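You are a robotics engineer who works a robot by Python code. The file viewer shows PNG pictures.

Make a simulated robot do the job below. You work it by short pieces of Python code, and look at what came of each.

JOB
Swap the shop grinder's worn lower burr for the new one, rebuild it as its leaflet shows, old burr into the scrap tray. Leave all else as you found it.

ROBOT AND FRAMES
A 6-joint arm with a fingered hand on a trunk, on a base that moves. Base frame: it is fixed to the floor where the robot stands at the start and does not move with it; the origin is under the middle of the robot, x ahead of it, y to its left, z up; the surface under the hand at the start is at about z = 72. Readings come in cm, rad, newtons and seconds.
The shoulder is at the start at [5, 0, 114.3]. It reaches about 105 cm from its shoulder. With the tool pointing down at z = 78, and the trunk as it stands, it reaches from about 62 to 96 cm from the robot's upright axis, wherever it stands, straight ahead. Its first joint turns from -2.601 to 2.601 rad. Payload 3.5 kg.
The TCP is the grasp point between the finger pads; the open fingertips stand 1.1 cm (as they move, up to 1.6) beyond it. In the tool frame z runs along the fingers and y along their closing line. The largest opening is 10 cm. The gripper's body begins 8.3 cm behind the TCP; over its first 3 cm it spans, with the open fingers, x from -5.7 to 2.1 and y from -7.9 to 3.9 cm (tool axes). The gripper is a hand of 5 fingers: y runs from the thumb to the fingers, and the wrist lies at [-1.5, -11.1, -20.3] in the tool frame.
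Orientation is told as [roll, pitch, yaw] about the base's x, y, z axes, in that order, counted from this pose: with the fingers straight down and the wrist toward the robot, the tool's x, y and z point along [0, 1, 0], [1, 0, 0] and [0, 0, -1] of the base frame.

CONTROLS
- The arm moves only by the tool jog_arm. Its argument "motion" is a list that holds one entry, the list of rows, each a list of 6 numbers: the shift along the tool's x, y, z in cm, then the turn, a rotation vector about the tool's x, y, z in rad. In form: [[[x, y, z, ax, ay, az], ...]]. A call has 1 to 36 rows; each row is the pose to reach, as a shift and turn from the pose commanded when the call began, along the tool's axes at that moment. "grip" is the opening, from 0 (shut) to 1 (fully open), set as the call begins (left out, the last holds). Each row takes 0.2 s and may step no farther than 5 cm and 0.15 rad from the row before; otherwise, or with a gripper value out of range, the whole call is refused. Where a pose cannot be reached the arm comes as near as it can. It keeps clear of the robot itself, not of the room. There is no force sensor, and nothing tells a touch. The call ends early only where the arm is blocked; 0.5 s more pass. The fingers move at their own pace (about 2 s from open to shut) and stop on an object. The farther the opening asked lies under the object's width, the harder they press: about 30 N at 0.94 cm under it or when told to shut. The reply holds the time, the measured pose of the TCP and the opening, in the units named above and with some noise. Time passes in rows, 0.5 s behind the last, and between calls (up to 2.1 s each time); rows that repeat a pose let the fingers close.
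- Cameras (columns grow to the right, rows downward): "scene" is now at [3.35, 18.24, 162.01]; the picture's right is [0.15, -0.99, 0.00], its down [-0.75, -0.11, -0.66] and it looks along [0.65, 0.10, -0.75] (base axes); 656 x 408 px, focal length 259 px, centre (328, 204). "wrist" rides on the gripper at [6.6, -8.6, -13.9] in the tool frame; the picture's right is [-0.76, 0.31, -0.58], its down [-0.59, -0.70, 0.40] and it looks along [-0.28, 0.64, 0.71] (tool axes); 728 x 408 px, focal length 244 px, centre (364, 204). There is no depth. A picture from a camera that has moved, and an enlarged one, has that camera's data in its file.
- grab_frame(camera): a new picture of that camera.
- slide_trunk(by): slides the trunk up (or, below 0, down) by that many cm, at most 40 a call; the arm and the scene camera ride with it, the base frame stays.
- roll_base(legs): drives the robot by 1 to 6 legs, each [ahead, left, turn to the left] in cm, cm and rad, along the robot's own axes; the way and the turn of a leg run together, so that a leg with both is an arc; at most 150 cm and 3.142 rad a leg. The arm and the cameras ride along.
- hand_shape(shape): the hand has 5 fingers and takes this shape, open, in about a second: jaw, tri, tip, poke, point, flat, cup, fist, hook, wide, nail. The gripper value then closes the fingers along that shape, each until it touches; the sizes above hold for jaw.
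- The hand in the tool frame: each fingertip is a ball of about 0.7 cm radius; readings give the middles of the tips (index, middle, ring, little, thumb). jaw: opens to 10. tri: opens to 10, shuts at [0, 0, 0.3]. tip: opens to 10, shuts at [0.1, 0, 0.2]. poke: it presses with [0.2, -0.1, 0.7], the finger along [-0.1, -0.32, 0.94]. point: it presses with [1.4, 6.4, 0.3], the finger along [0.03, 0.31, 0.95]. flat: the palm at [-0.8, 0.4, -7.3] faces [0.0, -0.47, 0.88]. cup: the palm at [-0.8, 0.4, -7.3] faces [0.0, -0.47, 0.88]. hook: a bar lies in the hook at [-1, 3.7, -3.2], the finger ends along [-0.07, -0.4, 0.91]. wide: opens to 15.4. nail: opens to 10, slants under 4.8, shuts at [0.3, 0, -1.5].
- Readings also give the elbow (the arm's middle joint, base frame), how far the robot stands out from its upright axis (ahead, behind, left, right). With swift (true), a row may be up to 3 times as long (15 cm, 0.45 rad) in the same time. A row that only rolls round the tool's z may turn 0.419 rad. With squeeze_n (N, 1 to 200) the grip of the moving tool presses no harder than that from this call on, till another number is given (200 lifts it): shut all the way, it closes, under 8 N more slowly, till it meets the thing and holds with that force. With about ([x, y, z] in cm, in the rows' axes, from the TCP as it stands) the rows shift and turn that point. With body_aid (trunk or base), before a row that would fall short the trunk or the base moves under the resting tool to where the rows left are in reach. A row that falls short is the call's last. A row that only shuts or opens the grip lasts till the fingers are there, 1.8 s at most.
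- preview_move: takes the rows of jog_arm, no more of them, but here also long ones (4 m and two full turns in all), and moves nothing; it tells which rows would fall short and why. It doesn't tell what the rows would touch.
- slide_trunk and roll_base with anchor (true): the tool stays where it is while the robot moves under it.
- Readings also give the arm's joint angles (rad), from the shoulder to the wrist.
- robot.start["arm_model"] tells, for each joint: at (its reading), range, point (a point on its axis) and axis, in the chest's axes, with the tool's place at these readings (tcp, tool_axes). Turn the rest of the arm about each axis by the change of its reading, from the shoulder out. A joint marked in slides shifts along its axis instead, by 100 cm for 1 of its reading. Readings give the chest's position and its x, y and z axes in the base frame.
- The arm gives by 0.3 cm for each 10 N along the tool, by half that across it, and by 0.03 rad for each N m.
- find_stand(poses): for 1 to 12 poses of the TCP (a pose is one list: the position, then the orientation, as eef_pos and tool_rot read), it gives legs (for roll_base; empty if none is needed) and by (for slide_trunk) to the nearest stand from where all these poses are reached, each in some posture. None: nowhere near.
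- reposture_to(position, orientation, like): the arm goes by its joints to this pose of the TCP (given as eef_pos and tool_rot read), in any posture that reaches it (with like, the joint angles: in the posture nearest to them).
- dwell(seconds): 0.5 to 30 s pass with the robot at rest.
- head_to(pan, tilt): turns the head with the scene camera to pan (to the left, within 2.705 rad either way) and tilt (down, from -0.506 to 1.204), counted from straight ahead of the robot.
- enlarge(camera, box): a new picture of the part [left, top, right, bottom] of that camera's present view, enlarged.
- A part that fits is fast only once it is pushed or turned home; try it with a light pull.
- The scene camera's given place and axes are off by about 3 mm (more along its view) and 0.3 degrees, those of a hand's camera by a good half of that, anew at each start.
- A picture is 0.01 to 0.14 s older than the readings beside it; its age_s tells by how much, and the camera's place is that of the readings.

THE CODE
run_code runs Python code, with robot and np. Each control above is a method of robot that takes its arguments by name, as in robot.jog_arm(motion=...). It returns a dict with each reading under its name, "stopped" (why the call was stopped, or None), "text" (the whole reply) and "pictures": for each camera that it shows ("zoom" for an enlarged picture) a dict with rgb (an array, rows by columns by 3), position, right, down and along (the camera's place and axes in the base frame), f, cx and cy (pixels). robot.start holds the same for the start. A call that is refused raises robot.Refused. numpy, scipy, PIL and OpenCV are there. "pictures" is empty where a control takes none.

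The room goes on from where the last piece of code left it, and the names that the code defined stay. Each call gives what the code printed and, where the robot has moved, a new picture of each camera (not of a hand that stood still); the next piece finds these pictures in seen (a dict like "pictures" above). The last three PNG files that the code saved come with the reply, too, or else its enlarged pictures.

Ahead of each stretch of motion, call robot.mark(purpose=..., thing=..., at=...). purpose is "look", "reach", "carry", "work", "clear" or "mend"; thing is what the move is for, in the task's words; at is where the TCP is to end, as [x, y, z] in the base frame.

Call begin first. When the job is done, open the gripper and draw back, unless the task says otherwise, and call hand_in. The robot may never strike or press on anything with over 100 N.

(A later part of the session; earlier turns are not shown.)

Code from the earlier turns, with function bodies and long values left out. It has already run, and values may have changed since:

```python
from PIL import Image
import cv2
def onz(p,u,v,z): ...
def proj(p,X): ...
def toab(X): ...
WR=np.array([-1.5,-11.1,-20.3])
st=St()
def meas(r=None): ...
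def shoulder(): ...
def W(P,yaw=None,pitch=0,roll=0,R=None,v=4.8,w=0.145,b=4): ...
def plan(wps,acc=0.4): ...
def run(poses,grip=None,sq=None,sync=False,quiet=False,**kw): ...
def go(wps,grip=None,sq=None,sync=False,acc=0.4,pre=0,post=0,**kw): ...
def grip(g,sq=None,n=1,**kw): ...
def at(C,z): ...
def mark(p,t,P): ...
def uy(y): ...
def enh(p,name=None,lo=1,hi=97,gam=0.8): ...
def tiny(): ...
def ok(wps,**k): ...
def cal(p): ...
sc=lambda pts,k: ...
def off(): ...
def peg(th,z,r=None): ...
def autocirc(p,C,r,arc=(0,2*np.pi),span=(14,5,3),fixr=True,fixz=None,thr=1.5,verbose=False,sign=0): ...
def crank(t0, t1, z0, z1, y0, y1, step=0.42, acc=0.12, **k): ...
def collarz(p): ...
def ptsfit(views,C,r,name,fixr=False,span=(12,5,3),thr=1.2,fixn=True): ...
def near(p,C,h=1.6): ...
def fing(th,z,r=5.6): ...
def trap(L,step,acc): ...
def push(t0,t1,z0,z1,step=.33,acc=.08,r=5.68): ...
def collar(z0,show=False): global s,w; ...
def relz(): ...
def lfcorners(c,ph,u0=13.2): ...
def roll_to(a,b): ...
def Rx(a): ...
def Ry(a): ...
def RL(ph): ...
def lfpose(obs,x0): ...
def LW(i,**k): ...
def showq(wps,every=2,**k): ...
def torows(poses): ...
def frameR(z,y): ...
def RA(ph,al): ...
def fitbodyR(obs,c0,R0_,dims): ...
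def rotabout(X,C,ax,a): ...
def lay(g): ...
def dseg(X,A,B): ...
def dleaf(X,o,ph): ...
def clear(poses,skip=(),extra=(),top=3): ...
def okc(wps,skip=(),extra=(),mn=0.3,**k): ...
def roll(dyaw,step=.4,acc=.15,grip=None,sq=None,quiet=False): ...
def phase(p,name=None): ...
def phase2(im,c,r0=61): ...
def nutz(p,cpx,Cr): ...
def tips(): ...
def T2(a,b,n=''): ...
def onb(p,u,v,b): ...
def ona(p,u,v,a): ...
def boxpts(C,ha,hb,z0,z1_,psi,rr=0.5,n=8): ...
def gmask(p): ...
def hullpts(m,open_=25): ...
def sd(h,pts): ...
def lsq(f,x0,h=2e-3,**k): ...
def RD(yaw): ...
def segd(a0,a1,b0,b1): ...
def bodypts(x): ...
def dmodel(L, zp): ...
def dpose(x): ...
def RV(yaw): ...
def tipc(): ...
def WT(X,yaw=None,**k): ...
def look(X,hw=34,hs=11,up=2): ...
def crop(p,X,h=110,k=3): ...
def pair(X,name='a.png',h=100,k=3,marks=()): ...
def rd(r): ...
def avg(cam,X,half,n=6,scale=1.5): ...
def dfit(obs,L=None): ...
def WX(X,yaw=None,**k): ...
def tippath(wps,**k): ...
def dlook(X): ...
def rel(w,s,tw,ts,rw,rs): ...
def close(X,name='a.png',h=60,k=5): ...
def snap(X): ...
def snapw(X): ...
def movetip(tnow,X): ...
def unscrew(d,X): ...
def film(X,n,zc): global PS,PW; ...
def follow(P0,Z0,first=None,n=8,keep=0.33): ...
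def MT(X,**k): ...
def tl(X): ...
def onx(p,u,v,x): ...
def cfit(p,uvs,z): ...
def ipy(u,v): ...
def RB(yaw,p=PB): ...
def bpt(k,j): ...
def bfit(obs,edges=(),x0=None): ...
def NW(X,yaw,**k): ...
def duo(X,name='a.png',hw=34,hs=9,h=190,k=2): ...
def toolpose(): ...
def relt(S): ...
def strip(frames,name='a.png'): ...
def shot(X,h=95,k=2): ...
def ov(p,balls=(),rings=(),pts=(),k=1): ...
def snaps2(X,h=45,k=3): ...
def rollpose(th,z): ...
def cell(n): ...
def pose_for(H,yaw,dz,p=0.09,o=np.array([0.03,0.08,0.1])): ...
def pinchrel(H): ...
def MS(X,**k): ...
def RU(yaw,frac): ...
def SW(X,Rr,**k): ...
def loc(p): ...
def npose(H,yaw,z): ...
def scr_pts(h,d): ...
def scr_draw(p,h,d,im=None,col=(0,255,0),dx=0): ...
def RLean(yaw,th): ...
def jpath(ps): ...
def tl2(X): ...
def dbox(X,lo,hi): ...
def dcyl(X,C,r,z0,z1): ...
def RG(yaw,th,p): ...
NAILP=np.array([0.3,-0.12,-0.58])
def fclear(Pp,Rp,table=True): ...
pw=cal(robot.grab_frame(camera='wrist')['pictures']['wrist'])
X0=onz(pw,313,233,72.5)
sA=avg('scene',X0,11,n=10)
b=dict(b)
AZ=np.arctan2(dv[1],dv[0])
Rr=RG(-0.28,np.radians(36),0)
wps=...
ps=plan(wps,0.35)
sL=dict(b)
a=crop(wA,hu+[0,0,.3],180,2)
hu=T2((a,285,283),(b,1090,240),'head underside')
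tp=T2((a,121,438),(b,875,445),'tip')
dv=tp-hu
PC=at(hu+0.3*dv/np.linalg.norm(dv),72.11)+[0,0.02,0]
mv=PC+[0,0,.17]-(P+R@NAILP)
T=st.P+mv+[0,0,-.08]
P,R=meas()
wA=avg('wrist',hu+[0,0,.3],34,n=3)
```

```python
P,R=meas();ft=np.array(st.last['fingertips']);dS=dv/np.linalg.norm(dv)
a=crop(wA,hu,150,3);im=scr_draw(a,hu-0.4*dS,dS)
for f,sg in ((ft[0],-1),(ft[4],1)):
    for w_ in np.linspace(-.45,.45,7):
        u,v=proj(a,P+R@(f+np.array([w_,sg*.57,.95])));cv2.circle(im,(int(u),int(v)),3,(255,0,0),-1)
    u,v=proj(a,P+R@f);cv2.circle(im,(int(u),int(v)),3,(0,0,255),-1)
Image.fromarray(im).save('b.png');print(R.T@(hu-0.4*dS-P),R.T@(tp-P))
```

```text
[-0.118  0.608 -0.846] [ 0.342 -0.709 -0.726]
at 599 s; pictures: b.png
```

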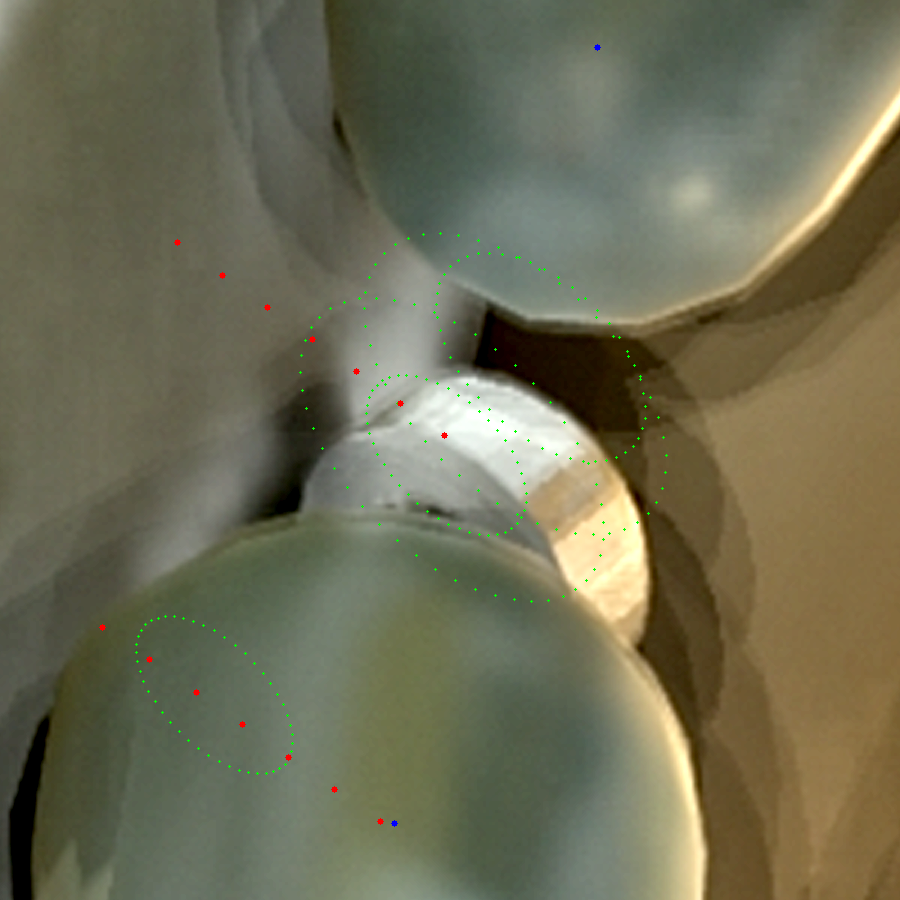

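```python
T=st.P+np.array([-4.6,3.6,0]);wps=[W(T,v=1.2)];clear(plan(wps,0.15),skip=(('tips','table'),));assert ok(wps,acc=0.15)
mark('mend','burr screw',T);go(wps,acc=0.15);tips()
P,R=meas();M=P+R@np.array([.3,-.15,-.8]);wA=avg('wrist',M,40,n=3);enh(wA,'a.png',hi=99.5)
```

```text
clear: [(('thMCP', 'table'), 2.5, 1), (('cam', 'leafF'), 3.0, 7), (('arm', 'leafF'), 3.8, 7)]
t 601.2 n 7 stop None pos [99.64 -8.43 71.84] rpy [-0.631, -0.005, -0.283] gap 0.78 err [ 0.079 -0.11   0.074] [-0.004 -0.004 -0.003]
   tips [0.36, 1.17, -1.53] [-0.81, -1.15, -3.16] [0.23, -1.2, -1.48] gap 0.78
at 601 s; pictures: scene, wrist, a.png
```

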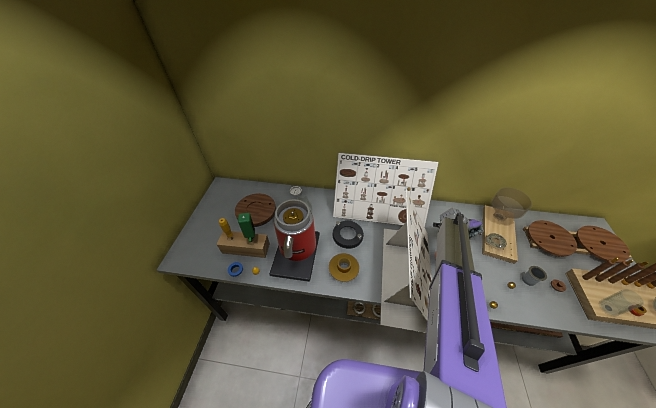

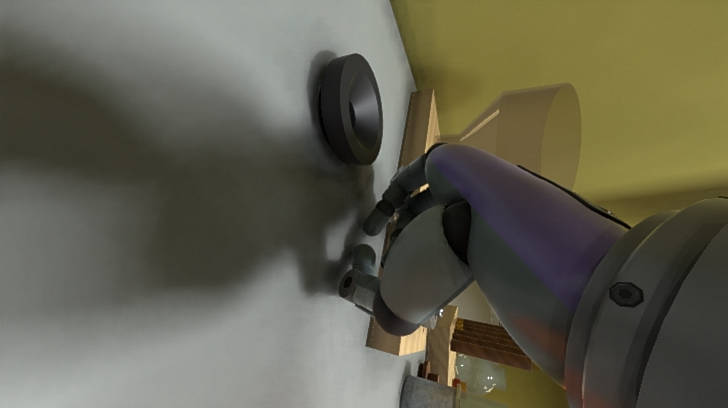

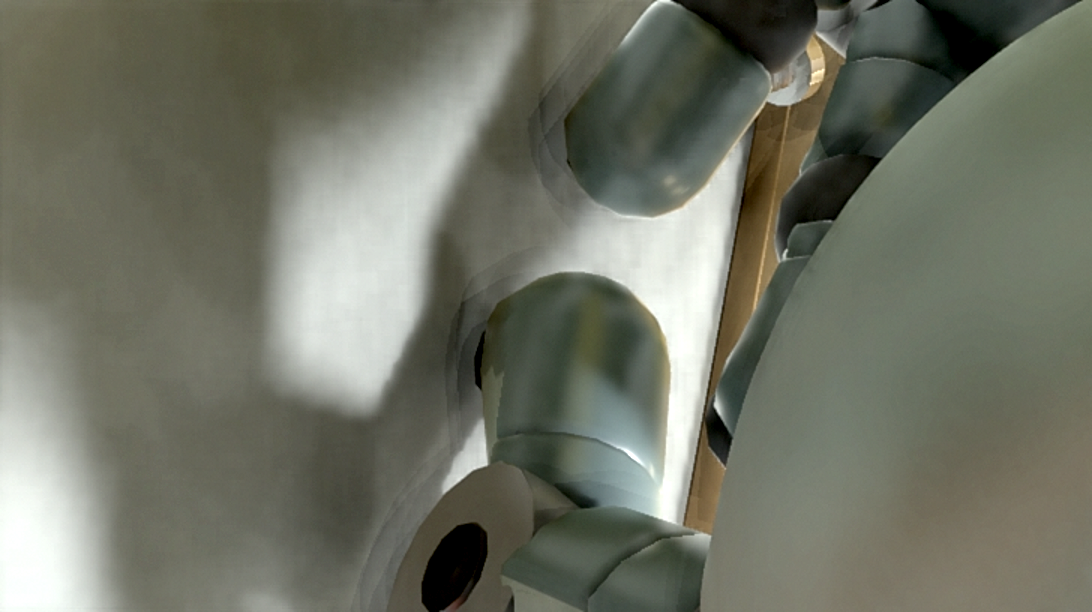

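```python
X0=onz(wA,790,78,72.55);print(X0)
w2=avg('wrist',X0,34,n=4);a=crop(w2,X0,120,3);s2=avg('scene',X0,11,n=5);b=crop(s2,X0,120,3)
Image.fromarray(np.hstack([enh(a,hi=99.7)['rgb'],enh(b,hi=99.7)['rgb']])).save('b.png');b=dict(b);b['cx']+=720
```

```text
[104.055 -12.517  72.55 ]
at 601 s; pictures: b.png
```

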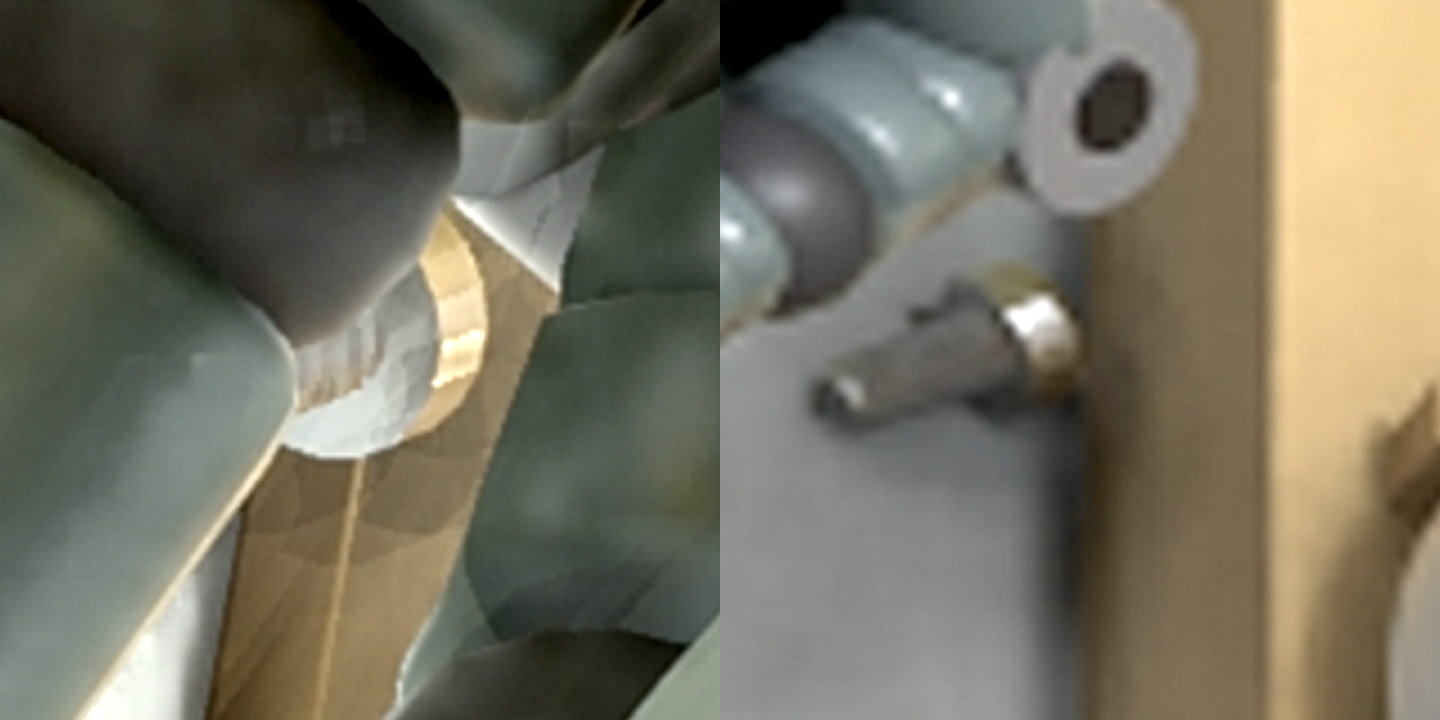

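```python
hu=T2((a,337,338),(b,1007,352),'head underside');tp=onz(b,835,398,hu[2]-0.25);dv=tp-hu;AZ=np.arctan2(dv[1],dv[0]);print(tp,np.linalg.norm(dv),AZ)
print('board foot',onz(b,1085,600,72.11),'top',onz(b,1270,400,74.75))
PC=at(hu+0.45*uy(AZ),72.11)
for ps in (-0.1,0.05,0.2,0.35):
    for th in (13,18,24,30):
        row=[]
        for p in (-0.1,0,0.1):
            Rr=RG(ps,np.radians(th),p);Pp=PC+[0,0,.3*np.sin(np.radians(th))]-Rr@NAILP;c=fclear(Pp,Rr);row.append('%5.2f %-6s%-6s L%.1f'%(c[0],c[1],c[2],np.linalg.norm(Pp+Rr@WR-shoulder())))
        print(ps,th,' | '.join(row))
tiny()
```

```text
head underside [103.92 -12.06  72.6 ] ab [ 96.92 -39.36  72.6 ] [0.01 0.01]
[103.329 -11.201  72.348] 1.0738007738150506 2.167429060668981
board foot [102.573 -12.779  72.11 ] top [102.198 -12.734  74.75 ]
-0.1 13 -0.39 rtip  burr   L76.2 | -0.39 mPIP  board  L77.5 | -0.68 mPIP  board  L79.0
-0.1 18 -0.05 rtip  burr   L76.2 | -0.27 mPIP  board  L77.5 | -0.58 mPIP  board  L79.0
-0.1 24  0.23 mPIP  board  L76.3 | -0.05 mPIP  board  L77.6 | -0.35 mPIP  board  L79.1
-0.1 30  0.48 mPIP  board  L76.5 |  0.21 mPIP  board  L77.8 | -0.08 mPIP  board  L79.3
0.05 13 -0.54 rtip  burr   L76.3 | -0.29 rtip  burr   L77.4 | -0.53 mPIP  board  L78.9
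0.05 18 -0.23 rtip  burr   L76.0 | -0.04 mPIP  board  L77.1 | -0.27 mPIP  board  L78.6
0.05 24  0.18 rtip  burr   L75.7 |  0.26 mPIP  board  L76.9 |  0.04 mPIP  board  L78.3
0.05 30  0.39 tIP   board  L75.6 |  0.53 tIP   board  L76.8 |  0.34 mPIP  board  L78.3
0.2 13 -0.60 rtip  burr   L76.6 | -0.40 tIPo  board  L77.6 | -0.29 tIPo  board  L78.9
0.2 18 -0.39 tIPo  board  L76.1 | -0.25 tIPo  board  L77.1 | -0.12 tIPo  board  L78.3
0.2 24 -0.24 tIPo  board  L75.5 | -0.08 tIPo  board  L76.5 |  0.09 tIPo  board  L77.8
0.2 30 -0.10 tIPo  board  L75.2 |  0.09 tIPo  board  L76.2 |  0.28 tIP   board  L77.4
0.35 13 -1.00 tIPo  board  L77.2 | -0.88 tIPo  board  L78.1 | -0.75 tIPo  board  L79.2
0.35 18 -0.89 tIPo  board  L76.5 | -0.74 tIPo  board  L77.3 | -0.58 tIPo  board  L78.3
0.35 24 -0.75 tIPo  board  L75.7 | -0.57 tIPo  board  L76.5 | -0.38 tIPo  board  L77.5
0.35 30 -0.61 tIPo  board  L75.1 | -0.40 tIPo  board  L75.8 | -0.19 tIPo  board  L76.8
at 601 s; pictures: t.png
```

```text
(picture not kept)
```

```python
PC=np.array([103.68,-11.62,72.11])
Rr=RG(0.08,np.radians(25),0);T=PC+[0,0,.1]-Rr@NAILP-np.array([.05,-.05,.1])
print(fclear(T+[0,0,.1],Rr))
wps=[W(st.P+[0.3,0,1.8],v=1.6,b=1.5),W(T+[-.3,0.5,2.4],R=Rr,v=2.2,b=1),W(T+[0,0.1,1.3],R=Rr,v=0.8)]
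ps=plan(wps,0.35);print(len(ps),sorted([fclear(*q) for q in ps])[:3]);clear(ps,skip=(('tips','table'),));assert ok(wps+[W(T,R=Rr)],acc=0.35)
sL=dict(b);sL['cx']-=720
mark('mend','burr screw',T);go(wps,grip=0.18,sq=12,acc=0.35);tips()
P,R=meas();wA=avg('wrist',hu+[0,0,.5],34,n=4);a=crop(wA,hu+[0,0.3,.2],180,2)
Image.fromarray(np.hstack([enh(a,hi=99.5)['rgb'],enh(sL,hi=99.8)['rgb']])).save('b.png')
```

```text
(np.float64(0.43208731732569705), 'tIP', 'board')
8 [(np.float64(0.5504650634437188), 'tIP', 'board'), (np.float64(0.8674957005572873), 'tIP', 'board'), (np.float64(1.2991287634708981), 'tIP', 'table')]
clear: [(('thMCP', 'table'), 3.2, 1), (('cam', 'leafF'), 3.4, 1), (('little', 'hopper'), 3.7, 8)]
t 603.1 n 8 stop None pos [103.86 -12.18  73.25] rpy [-0.44, 0.004, 0.079] gap 1.78 err [ 0.069 -0.204  0.239] [-0.004  0.004 -0.001]
   tips [0.29, 1.75, -1.4] [-0.81, -1.15, -3.16] [0.16, -1.69, -1.48] gap 1.78
at 603 s; pictures: scene, wrist, b.png
```

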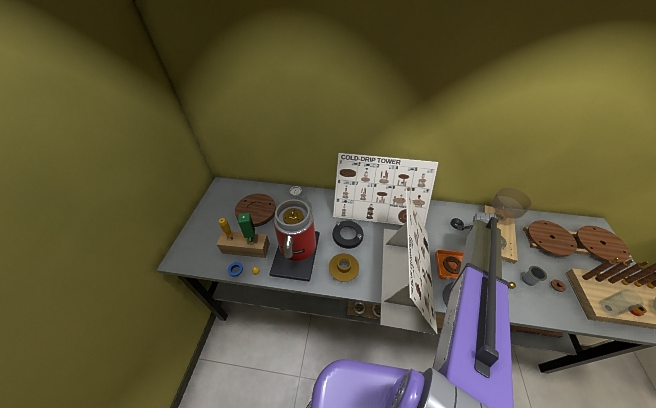

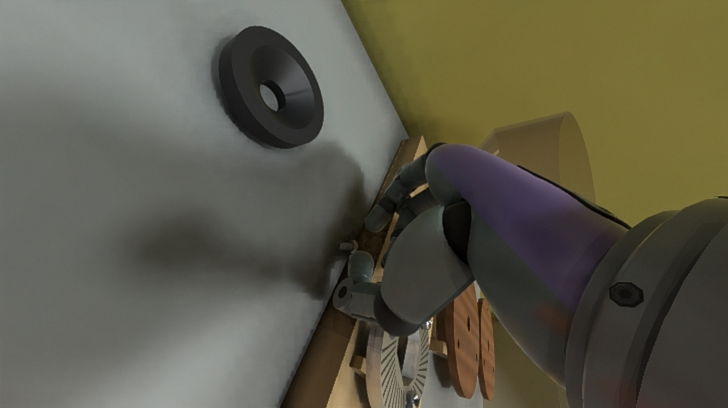

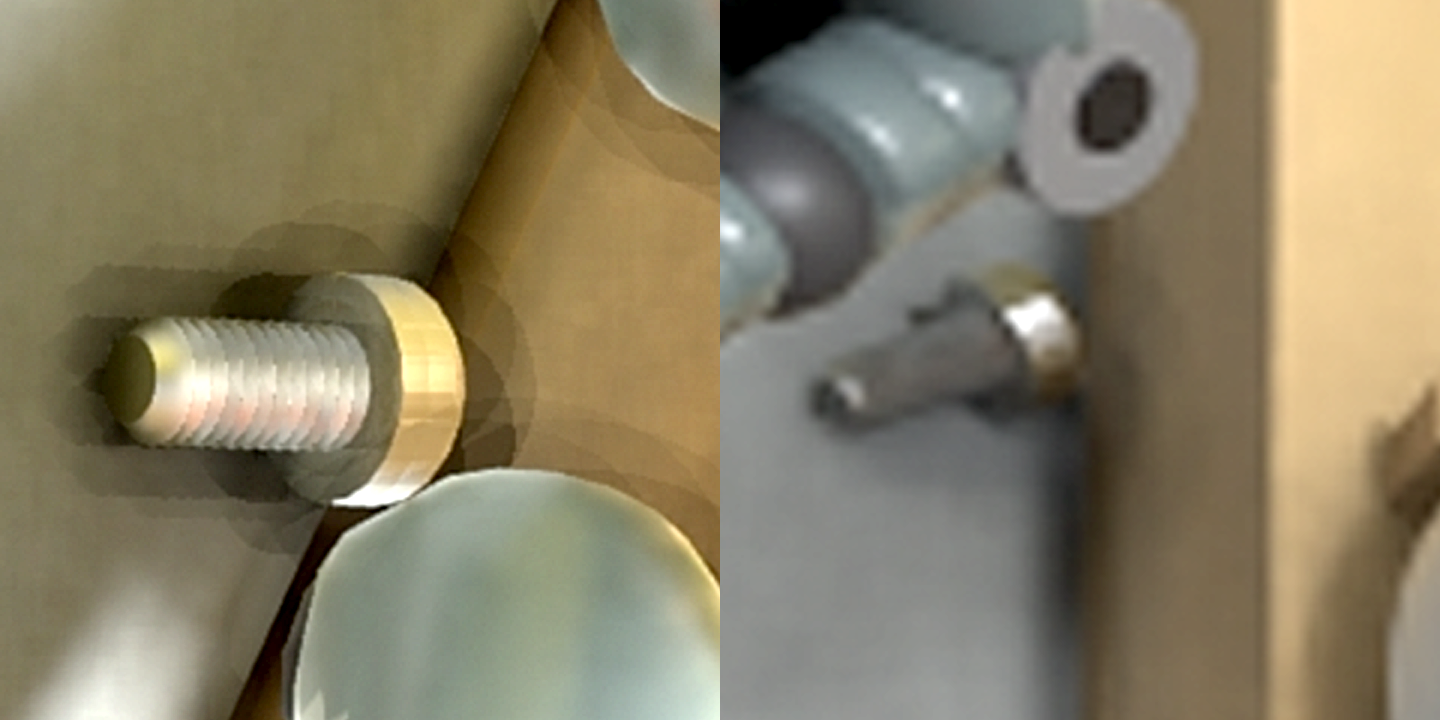

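```python
hu=T2((a,337,387),(b,1007,352),'head underside');tp=T2((a,131,378),(b,832,398),'tip');dv=tp-hu;print(dv,np.linalg.norm(dv),np.arctan2(dv[1],dv[0]))
mid=hu+0.3*dv;PC=at(mid+0.17*uy(0.08+np.pi/2),72.11);mv=PC+[0,0,-.2]-(P+R@NAILP);print(PC,'move',mv)
assert np.linalg.norm(mv[:2])<0.45
T=st.P+mv+[0,0,.08];mark('mend','burr screw',T)
run([(T+[0,0,z],st.R) for z in (1.05,.55,.2,0)]);tips()
P,R=meas();print('nail-PC',P+R@NAILP-PC,'hu,tip in tool',R.T@(hu-P),R.T@(tp-P))
wA=avg('wrist',hu+[0,0.3,.3],34,n=3);enh(wA,'a.png',hi=99.5)
```

```text
head underside [104.12 -12.15  72.37] ab [ 97.1  -39.5   72.37] [0.01 0.01]
tip [103.36 -11.2   72.29] ab [ 96.62 -38.38  72.29] [0.01 0.01]
[-0.768  0.95  -0.079] 1.2239314847301752 2.2505689796856876
[103.879 -11.695  72.11 ] move [ 0.178 -0.023 -1.737]
t 604.0 n 4 stop None pos [104.1  -12.12  71.75] rpy [-0.439, 0.001, 0.079] gap 1.82 err [ 0.131 -0.121  0.396] [-0.003  0.001 -0.001]
   tips [0.3, 1.59, -1.36] [-0.81, -1.15, -3.16] [0.16, -1.69, -1.48] gap 1.82
nail-PC [0.061 0.082 0.038] hu,tip in tool [-0.292  0.02  -0.548] [ 0.654 -0.671 -0.904]
at 604 s; pictures: scene, wrist, a.png
```

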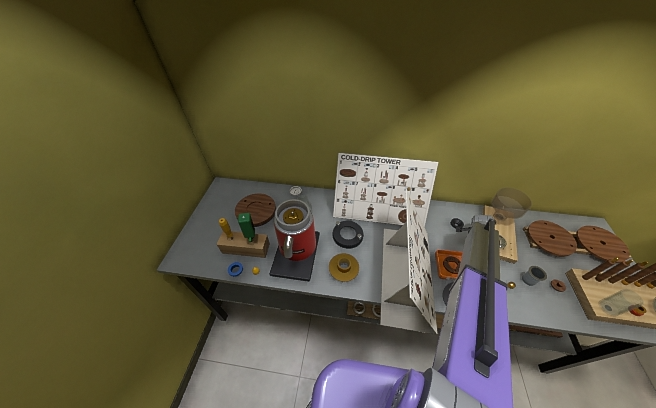

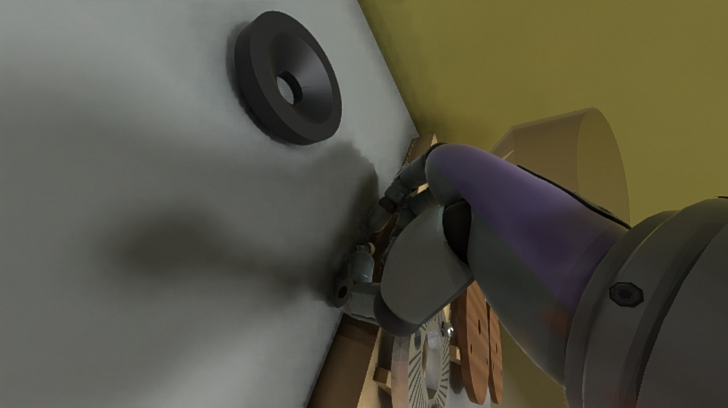

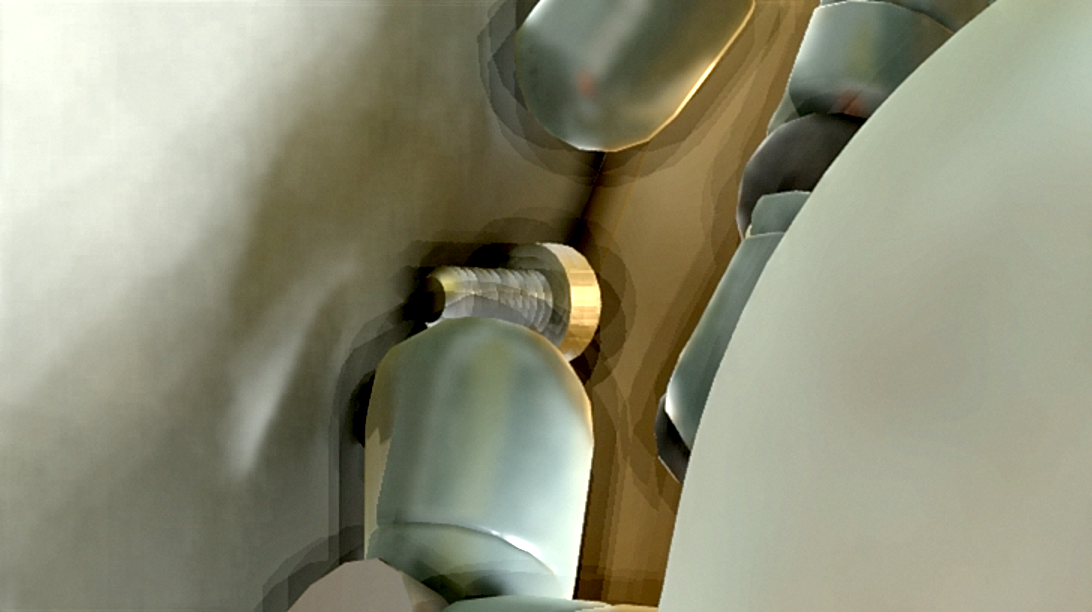

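```python
for z1,z2 in ((72.58,72.33),(72.5,72.25)):
    h1=onz(wA,545,302,z1);t1=onz(wA,432,297,z2);print(np.round(h1,2),np.round(t1,2),np.linalg.norm(t1-h1),np.arctan2(*(t1-h1)[1::-1]),R.T@(h1-P),R.T@(t1-P))
    print('   before',np.round(onz(a,337,387,z1),2),np.round(onz(a,131,378,z2),2))
tiny()
```

```text
[104.1  -12.09  72.58] [103.37 -11.17  72.33] 1.195514542163824 2.2444688363823695 [-0.322  0.004 -0.766] [ 0.662 -0.651 -0.951]
   before [103.94 -11.93  72.58] [103.3  -11.15  72.33]
[104.19 -12.18  72.5 ] [103.45 -11.26  72.25] 1.2090067148450552 2.2445908406373163 [-0.383  0.081 -0.649] [ 0.61  -0.581 -0.838]
   before [104.01 -12.02  72.5 ] [103.37 -11.23  72.25]
at 604 s; pictures: t.png
```

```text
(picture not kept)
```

```python
run([(st.P-0.30*uy(0.08+np.pi/2)-0.12*uy(0.08)+[0,0,.04],st.R)]);P,R=meas();print(R.T@(h1-P),R.T@(t1-P))
grip(0.004,3,n=1);tips()
wA=avg('wrist',hu+[0,0.3,.3],34,n=3);enh(wA,'a.png',hi=99.5)
```

```text
t 604.5 n 1 stop None pos [104.02 -12.25  71.69] rpy [-0.439, 0.001, 0.081] gap 1.84 err [0.147 0.057 0.296] [-0.003  0.001  0.001]
[-0.297  0.172 -0.755] [ 0.697 -0.489 -0.945]
t 606.1 n 1 stop None pos [103.88 -12.39  71.44] rpy [-0.442, 0.002, 0.081] gap 0.0 err [ 0.007 -0.083  0.046] [-0.006  0.002  0.001]
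   tips [0.47, 0.49, -1.7] [-0.9, -1.3, -3.51] [0.33, -0.85, -1.66] gap 0.0
at 606 s; pictures: scene, wrist, a.png
```

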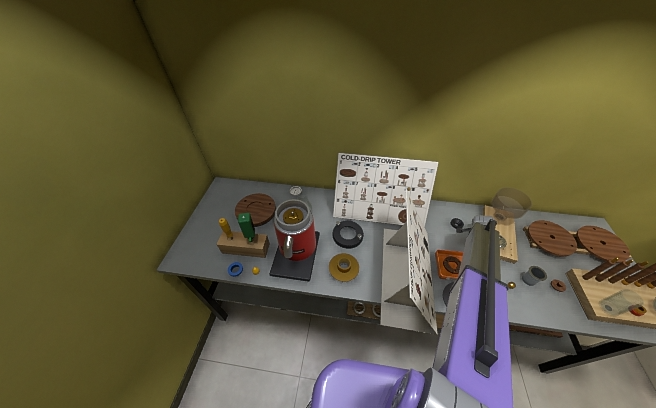

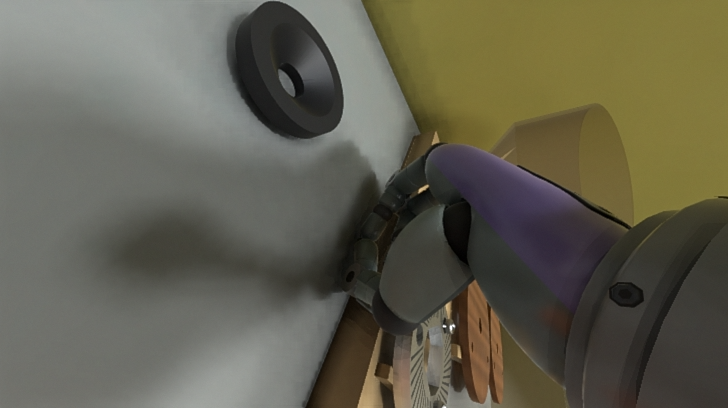

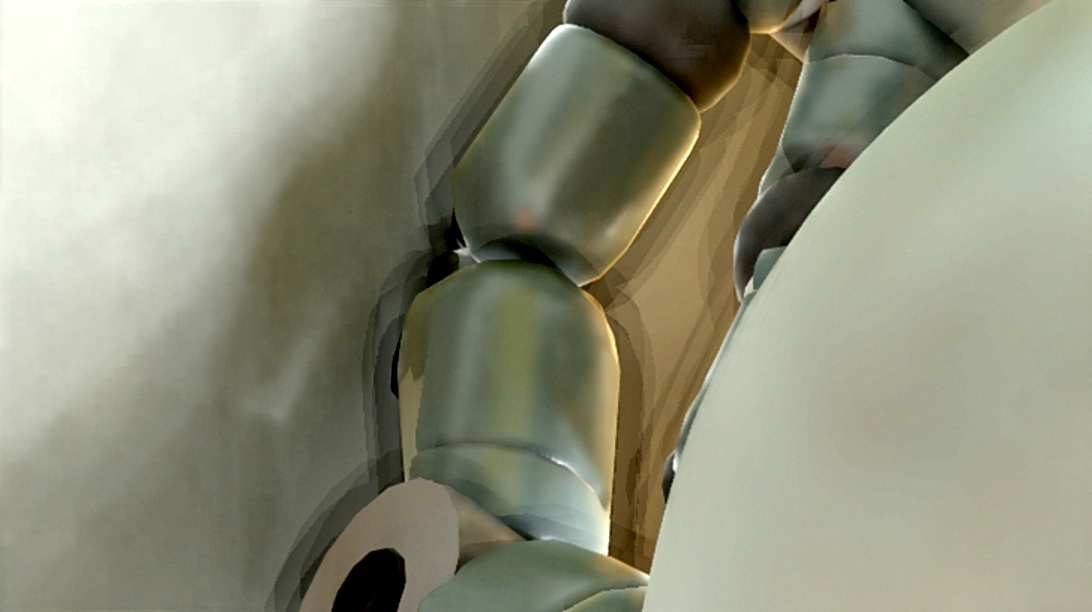

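```python
P0=st.P.copy();mark('carry','burr screw',P0+[0,0.8,2.0])
wps=[W(P0+[0,0.1,.8],v=.6,b=.4),W(P0+[-.2,.8,2.0],R=RG(0.08,np.radians(33),0),v=.9)]
go(wps,acc=0.3);tips()
P,R=meas();M=P+R@np.array([.4,-.15,-.8]);wA=avg('wrist',M,40,n=4);enh(wA,'a.png',hi=99.5)
sB=avg('scene',M,11,n=4);enh(sB,'s.png',hi=99.5)
```

```text
t 607.4 n 5 stop None pos [103.65 -11.62  73.43] rpy [-0.584, 0.0, 0.079] gap 0.0 err [-0.023 -0.113  0.036] [-0.008 -0.001 -0.001]
   tips [0.5, 0.39, -1.71] [-0.9, -1.37, -4.12] [0.35, -0.7, -1.64] gap 0.0
at 607 s; pictures: scene, wrist, a.png, s.png
```

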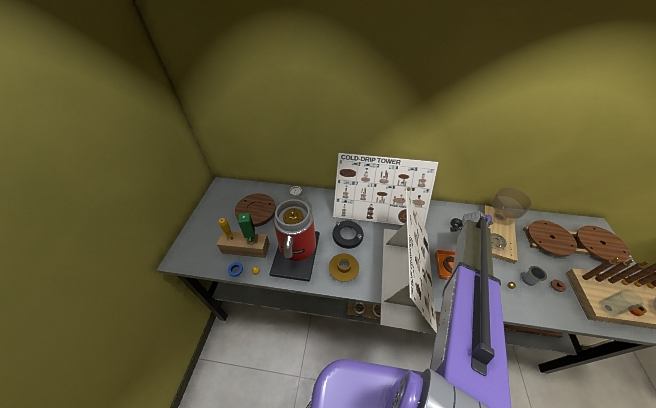

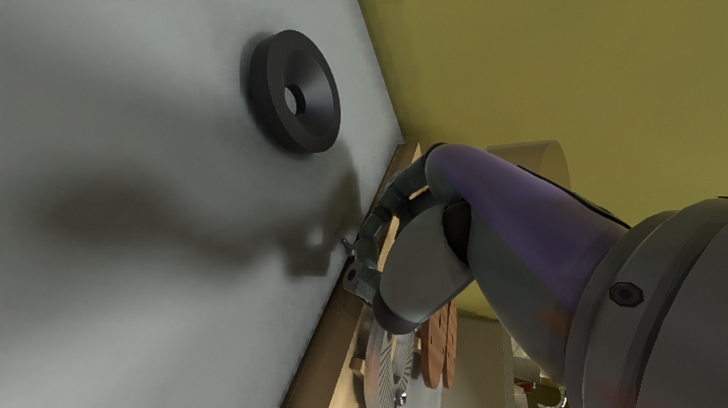

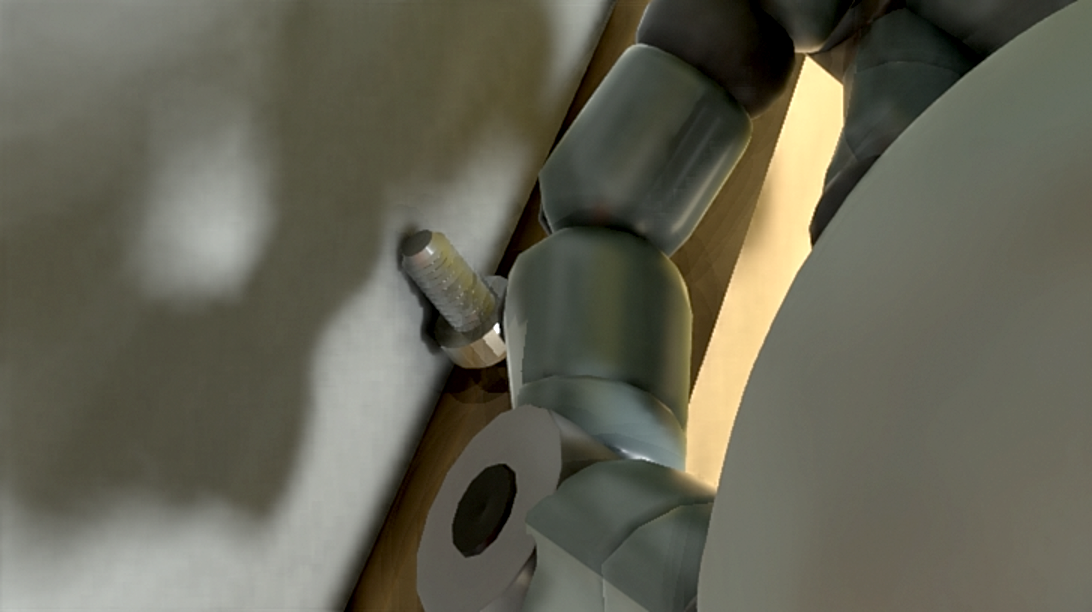

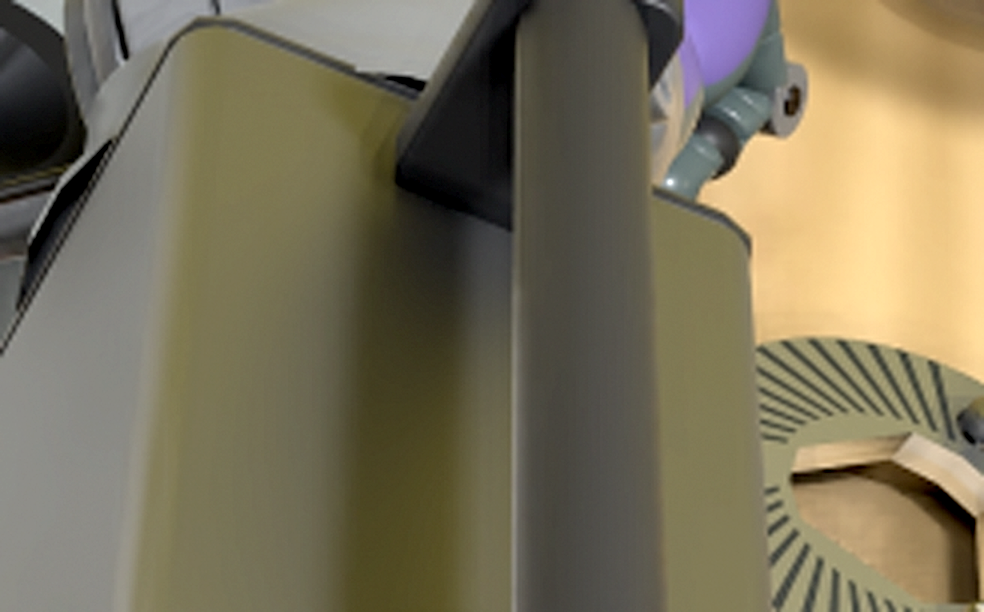

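```python
h1=onz(wA,476,318,72.56);t1=onz(wA,416,243,72.31);AZ=np.arctan2(*(t1-h1)[1::-1]);print(np.round(h1,2),np.round(t1,2),np.linalg.norm(t1-h1),AZ)
print('board foot',[np.round(onz(wA,u,v,72.11),2) for u,v in ((350,600),(440,385),(520,215),(600,20))])
w2=avg('wrist',h1,34,n=5);a=crop(w2,h1,150,3);dS=(t1-h1)/np.linalg.norm(t1-h1);Image.fromarray(scr_draw(a,h1-.38*dS,dS)).save('b.png')
```

```text
[103.91 -12.05  72.56] [103.9  -10.98  72.31] 1.0916265712846027 1.5824748950360092
board foot [array([101.23, -12.81,  72.11]), array([103.52, -12.63,  72.11]), array([105.76, -12.61,  72.11]), array([108.61, -12.37,  72.11])]
at 607 s; pictures: b.png
```

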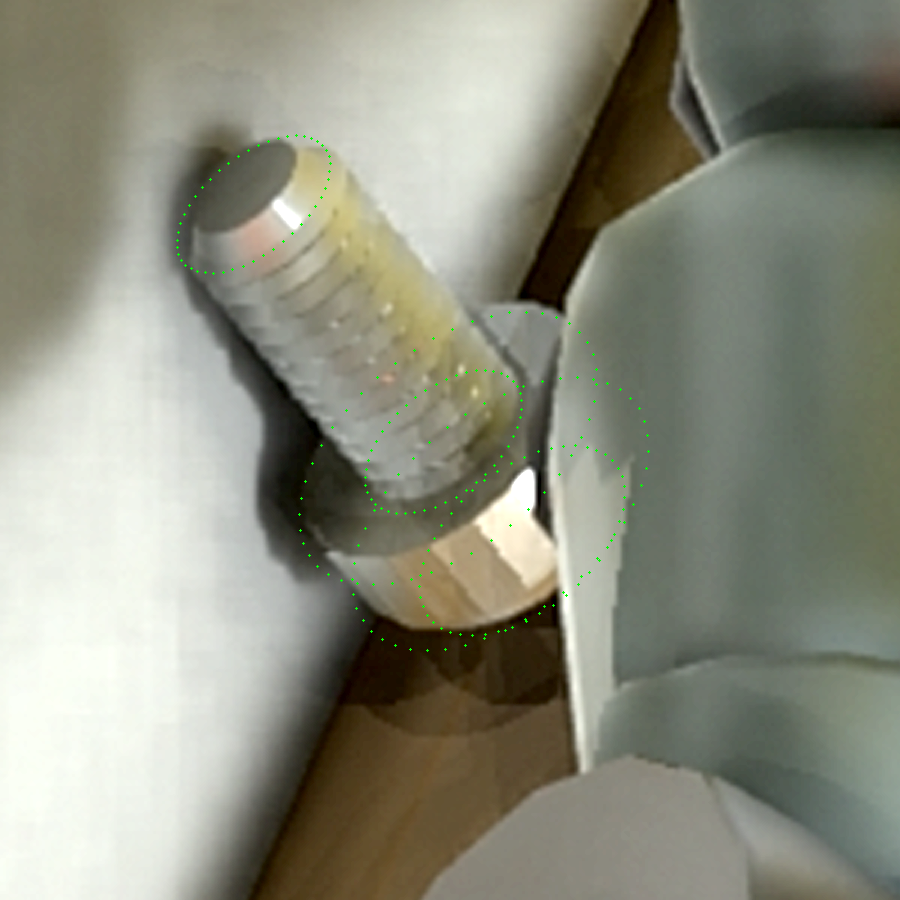

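```python
BALL=np.array([0.35,-0.15,-1.58]);Rr=RG(0.05,np.radians(33),0);Bt=np.array([103.9,-11.62,72.88]);T=Bt-Rr@BALL-np.array([0.05,-0.08,0.1])
print(fclear(T+[0.05,-.08,.1],Rr),T-st.P)
mark('mend','burr screw',T)
run([(st.P+(T-st.P)*[u,u,0]+[0,0,z],Rr) for u,z in ((.2,0),(.6,0),(.9,-.1),(1,-.4))]+[(T+[0,0,z],Rr) for z in (.75,.35,.1,0)],grip=0.13,sq=12);tips()
P,R=meas();ft=np.array(st.last['fingertips']);print('balls',P+R@ft[0],P+R@ft[4])
wA=avg('wrist',h1+[0,0.3,.3],34,n=3);enh(wA,'a.png',hi=99.5)
```

```text
(np.float64(0.09976041657062995), 'tIP', 'board') [ 0.384 -1.178 -1.748]
t 609.3 n 8 stop None pos [104.15 -12.66  71.8 ] rpy [-0.584, -0.001, 0.048] gap 1.38 err [0.093 0.025 0.154] [-0.008 -0.001 -0.002]
   tips [0.32, 1.41, -1.53] [-0.84, -1.2, -3.29] [0.31, -1.46, -1.53] gap 1.38
balls [105.504 -11.483  72.901] [102.638 -11.629  72.904]
at 609 s; pictures: scene, wrist, a.png
```

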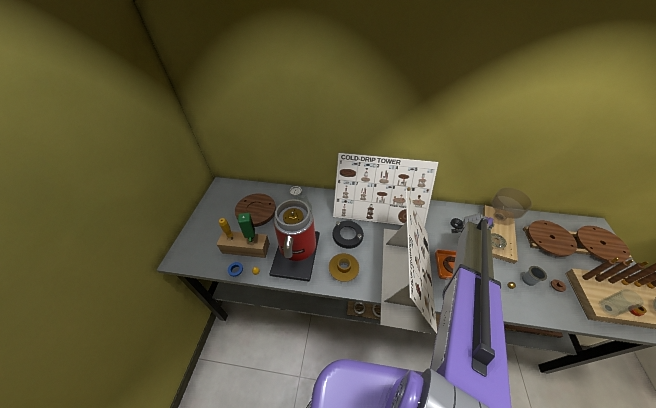

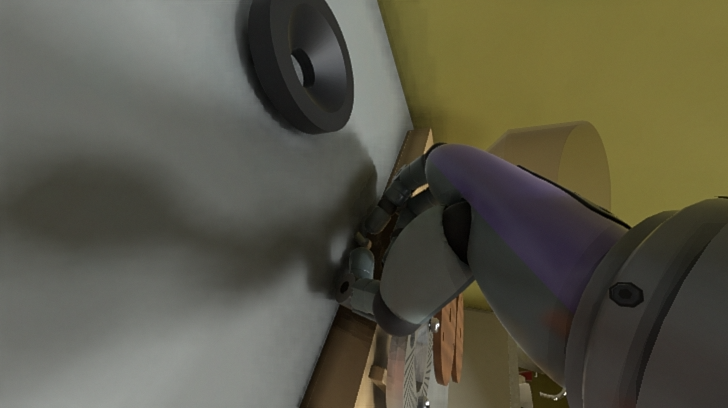

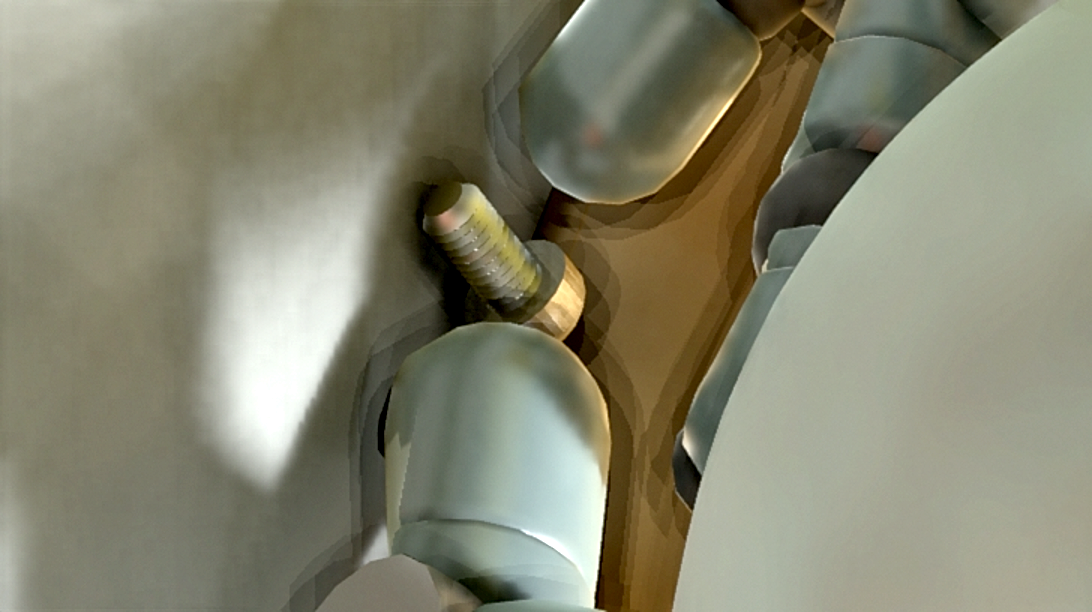

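```python
h1=onz(wA,515,288,72.56);t1=onz(wA,443,197,72.31);print(h1,t1,R.T@(h1-P),R.T@(t1-P))
grip(0,1.3,n=1);tips();P,R=meas();ft=np.array(st.last['fingertips']);print('balls',P+R@ft[0],P+R@ft[4])
wA=avg('wrist',h1+[0,0.3,.3],34,n=3);enh(wA,'a.png',hi=99.5)
```

```text
[103.946 -11.916  72.56 ] [103.949 -10.929  72.31 ] [ 0.209 -0.167 -1.049] [ 1.169 -0.117 -1.384]
t 610.4 n 1 stop None pos [104.14 -12.66  71.78] rpy [-0.584, -0.001, 0.048] gap 0.18 err [0.083 0.025 0.134] [-0.008 -0.001 -0.002]
   tips [0.52, 0.74, -1.57] [-0.84, -1.2, -3.29] [0.24, -1.07, -1.47] gap 0.18
balls [104.816 -11.327  72.804] [103.022 -11.702  72.873]
at 610 s; pictures: scene, wrist, a.png
```

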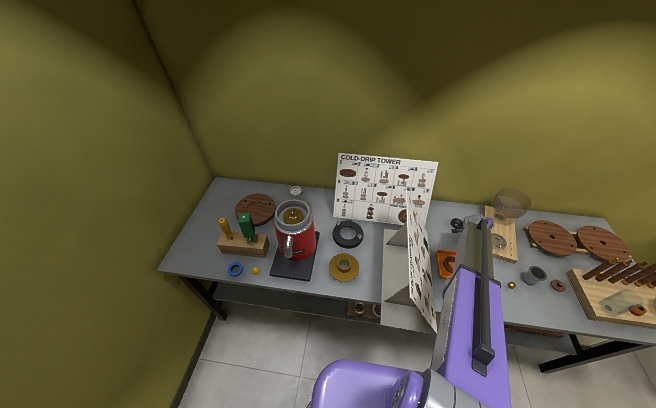

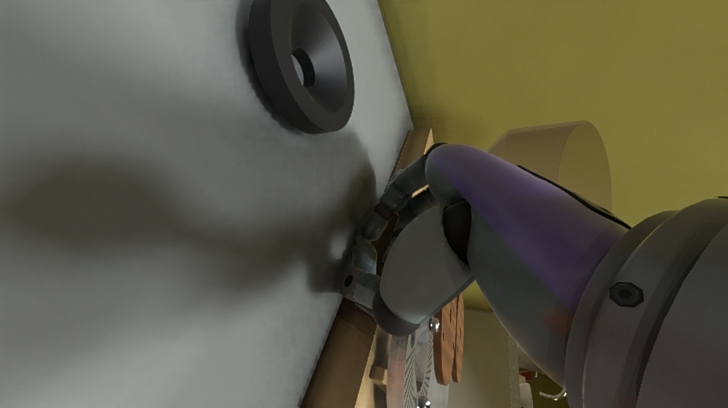

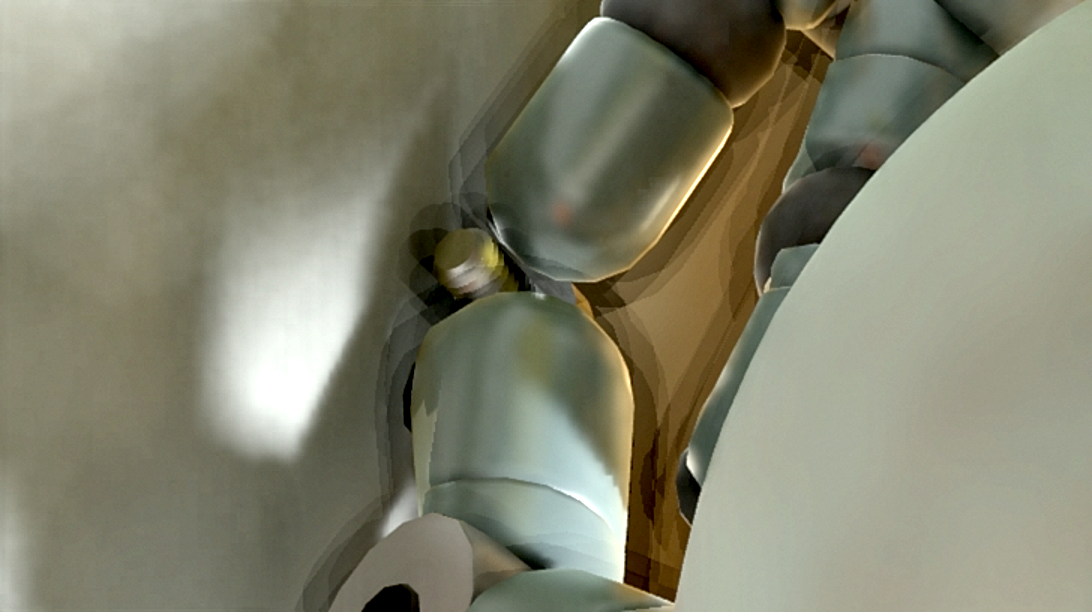

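```python
T=st.P+np.array([-1.2,2.3,0.2]);mark('mend','burr screw',st.P+np.array([-7.5,7.5,0]))
go([W(st.P+[0,.7,.18],v=.5,b=.5),W(T,v=1.0)],acc=0.25);tips()
P,R=meas();M=P+R@np.array([.4,-.15,-1]);wA=avg('wrist',M,34,n=3);enh(wA,'a.png',hi=99.5)
```

```text
t 611.8 n 5 stop None pos [102.95 -10.35  71.86] rpy [-0.584, -0.001, 0.048] gap 0.08 err [0.093 0.035 0.014] [-0.008 -0.001 -0.002]
   tips [0.41, 0.69, -1.61] [-0.73, -1.42, -3.55] [0.19, -1.04, -1.46] gap 0.08
at 612 s; pictures: scene, wrist, a.png
```

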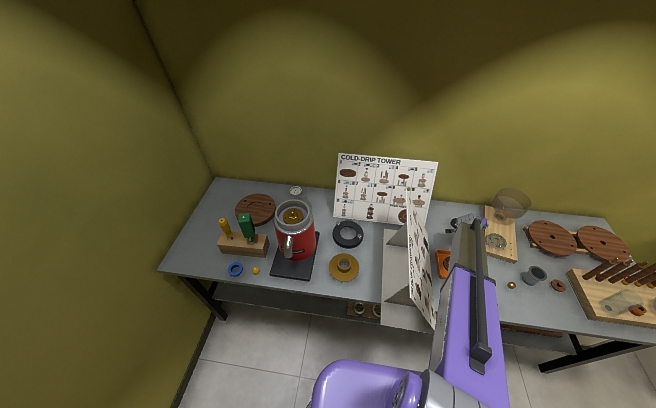

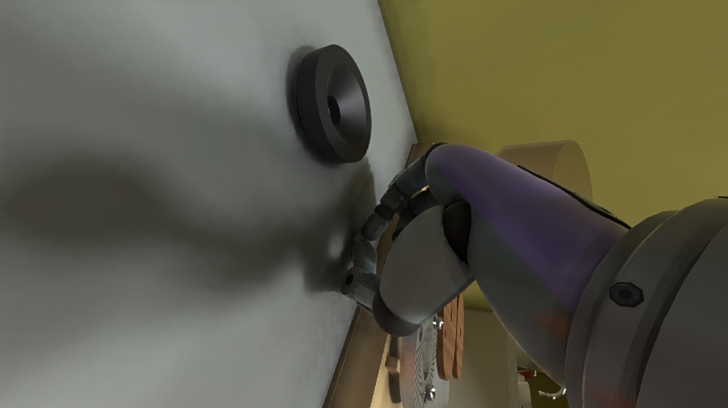

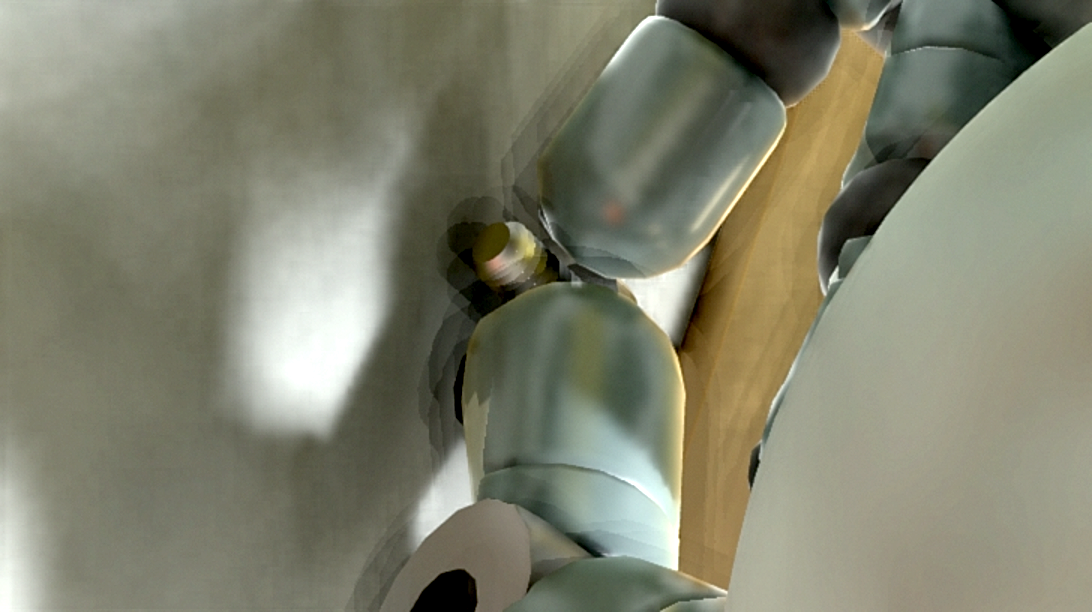

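```python
def BW(X,Rr,**k): return W(np.array(X)-Rr@BALL-np.array([0.05,0.0,0.06]),R=Rr,**k)
Rr=RG(0.3,np.radians(26),0);wps=[BW([96.4,-4.6,72.93],Rr,v=2.2)]
ps=plan(wps,0.2);print(len(ps));clear(ps,skip=(('tips','table'),));assert ok(wps,acc=0.2)
mark('mend','burr screw',wps[-1]['P']);go(wps,acc=0.2);tips()
P,R=meas();M=P+R@np.array([.4,-.15,-1]);wA=avg('wrist',M,34,n=3);enh(wA,'b.png',hi=99.5)
```

```text
7
clear: [(('thMCP', 'table'), 2.8, 1), (('palm', 'table'), 4.8, 1), (('knuck', 'table'), 5.0, 1)]
t 613.5 n 7 stop None pos [96.97 -5.64 71.93] rpy [-0.466, 0.002, 0.298] gap 0.07 err [ 0.179 -0.122  0.327] [-0.012 -0.002 -0.002]
   tips [0.41, 0.69, -1.61] [-0.73, -1.42, -3.55] [0.34, -0.99, -1.46] gap 0.07
at 614 s; pictures: scene, wrist, b.png
```

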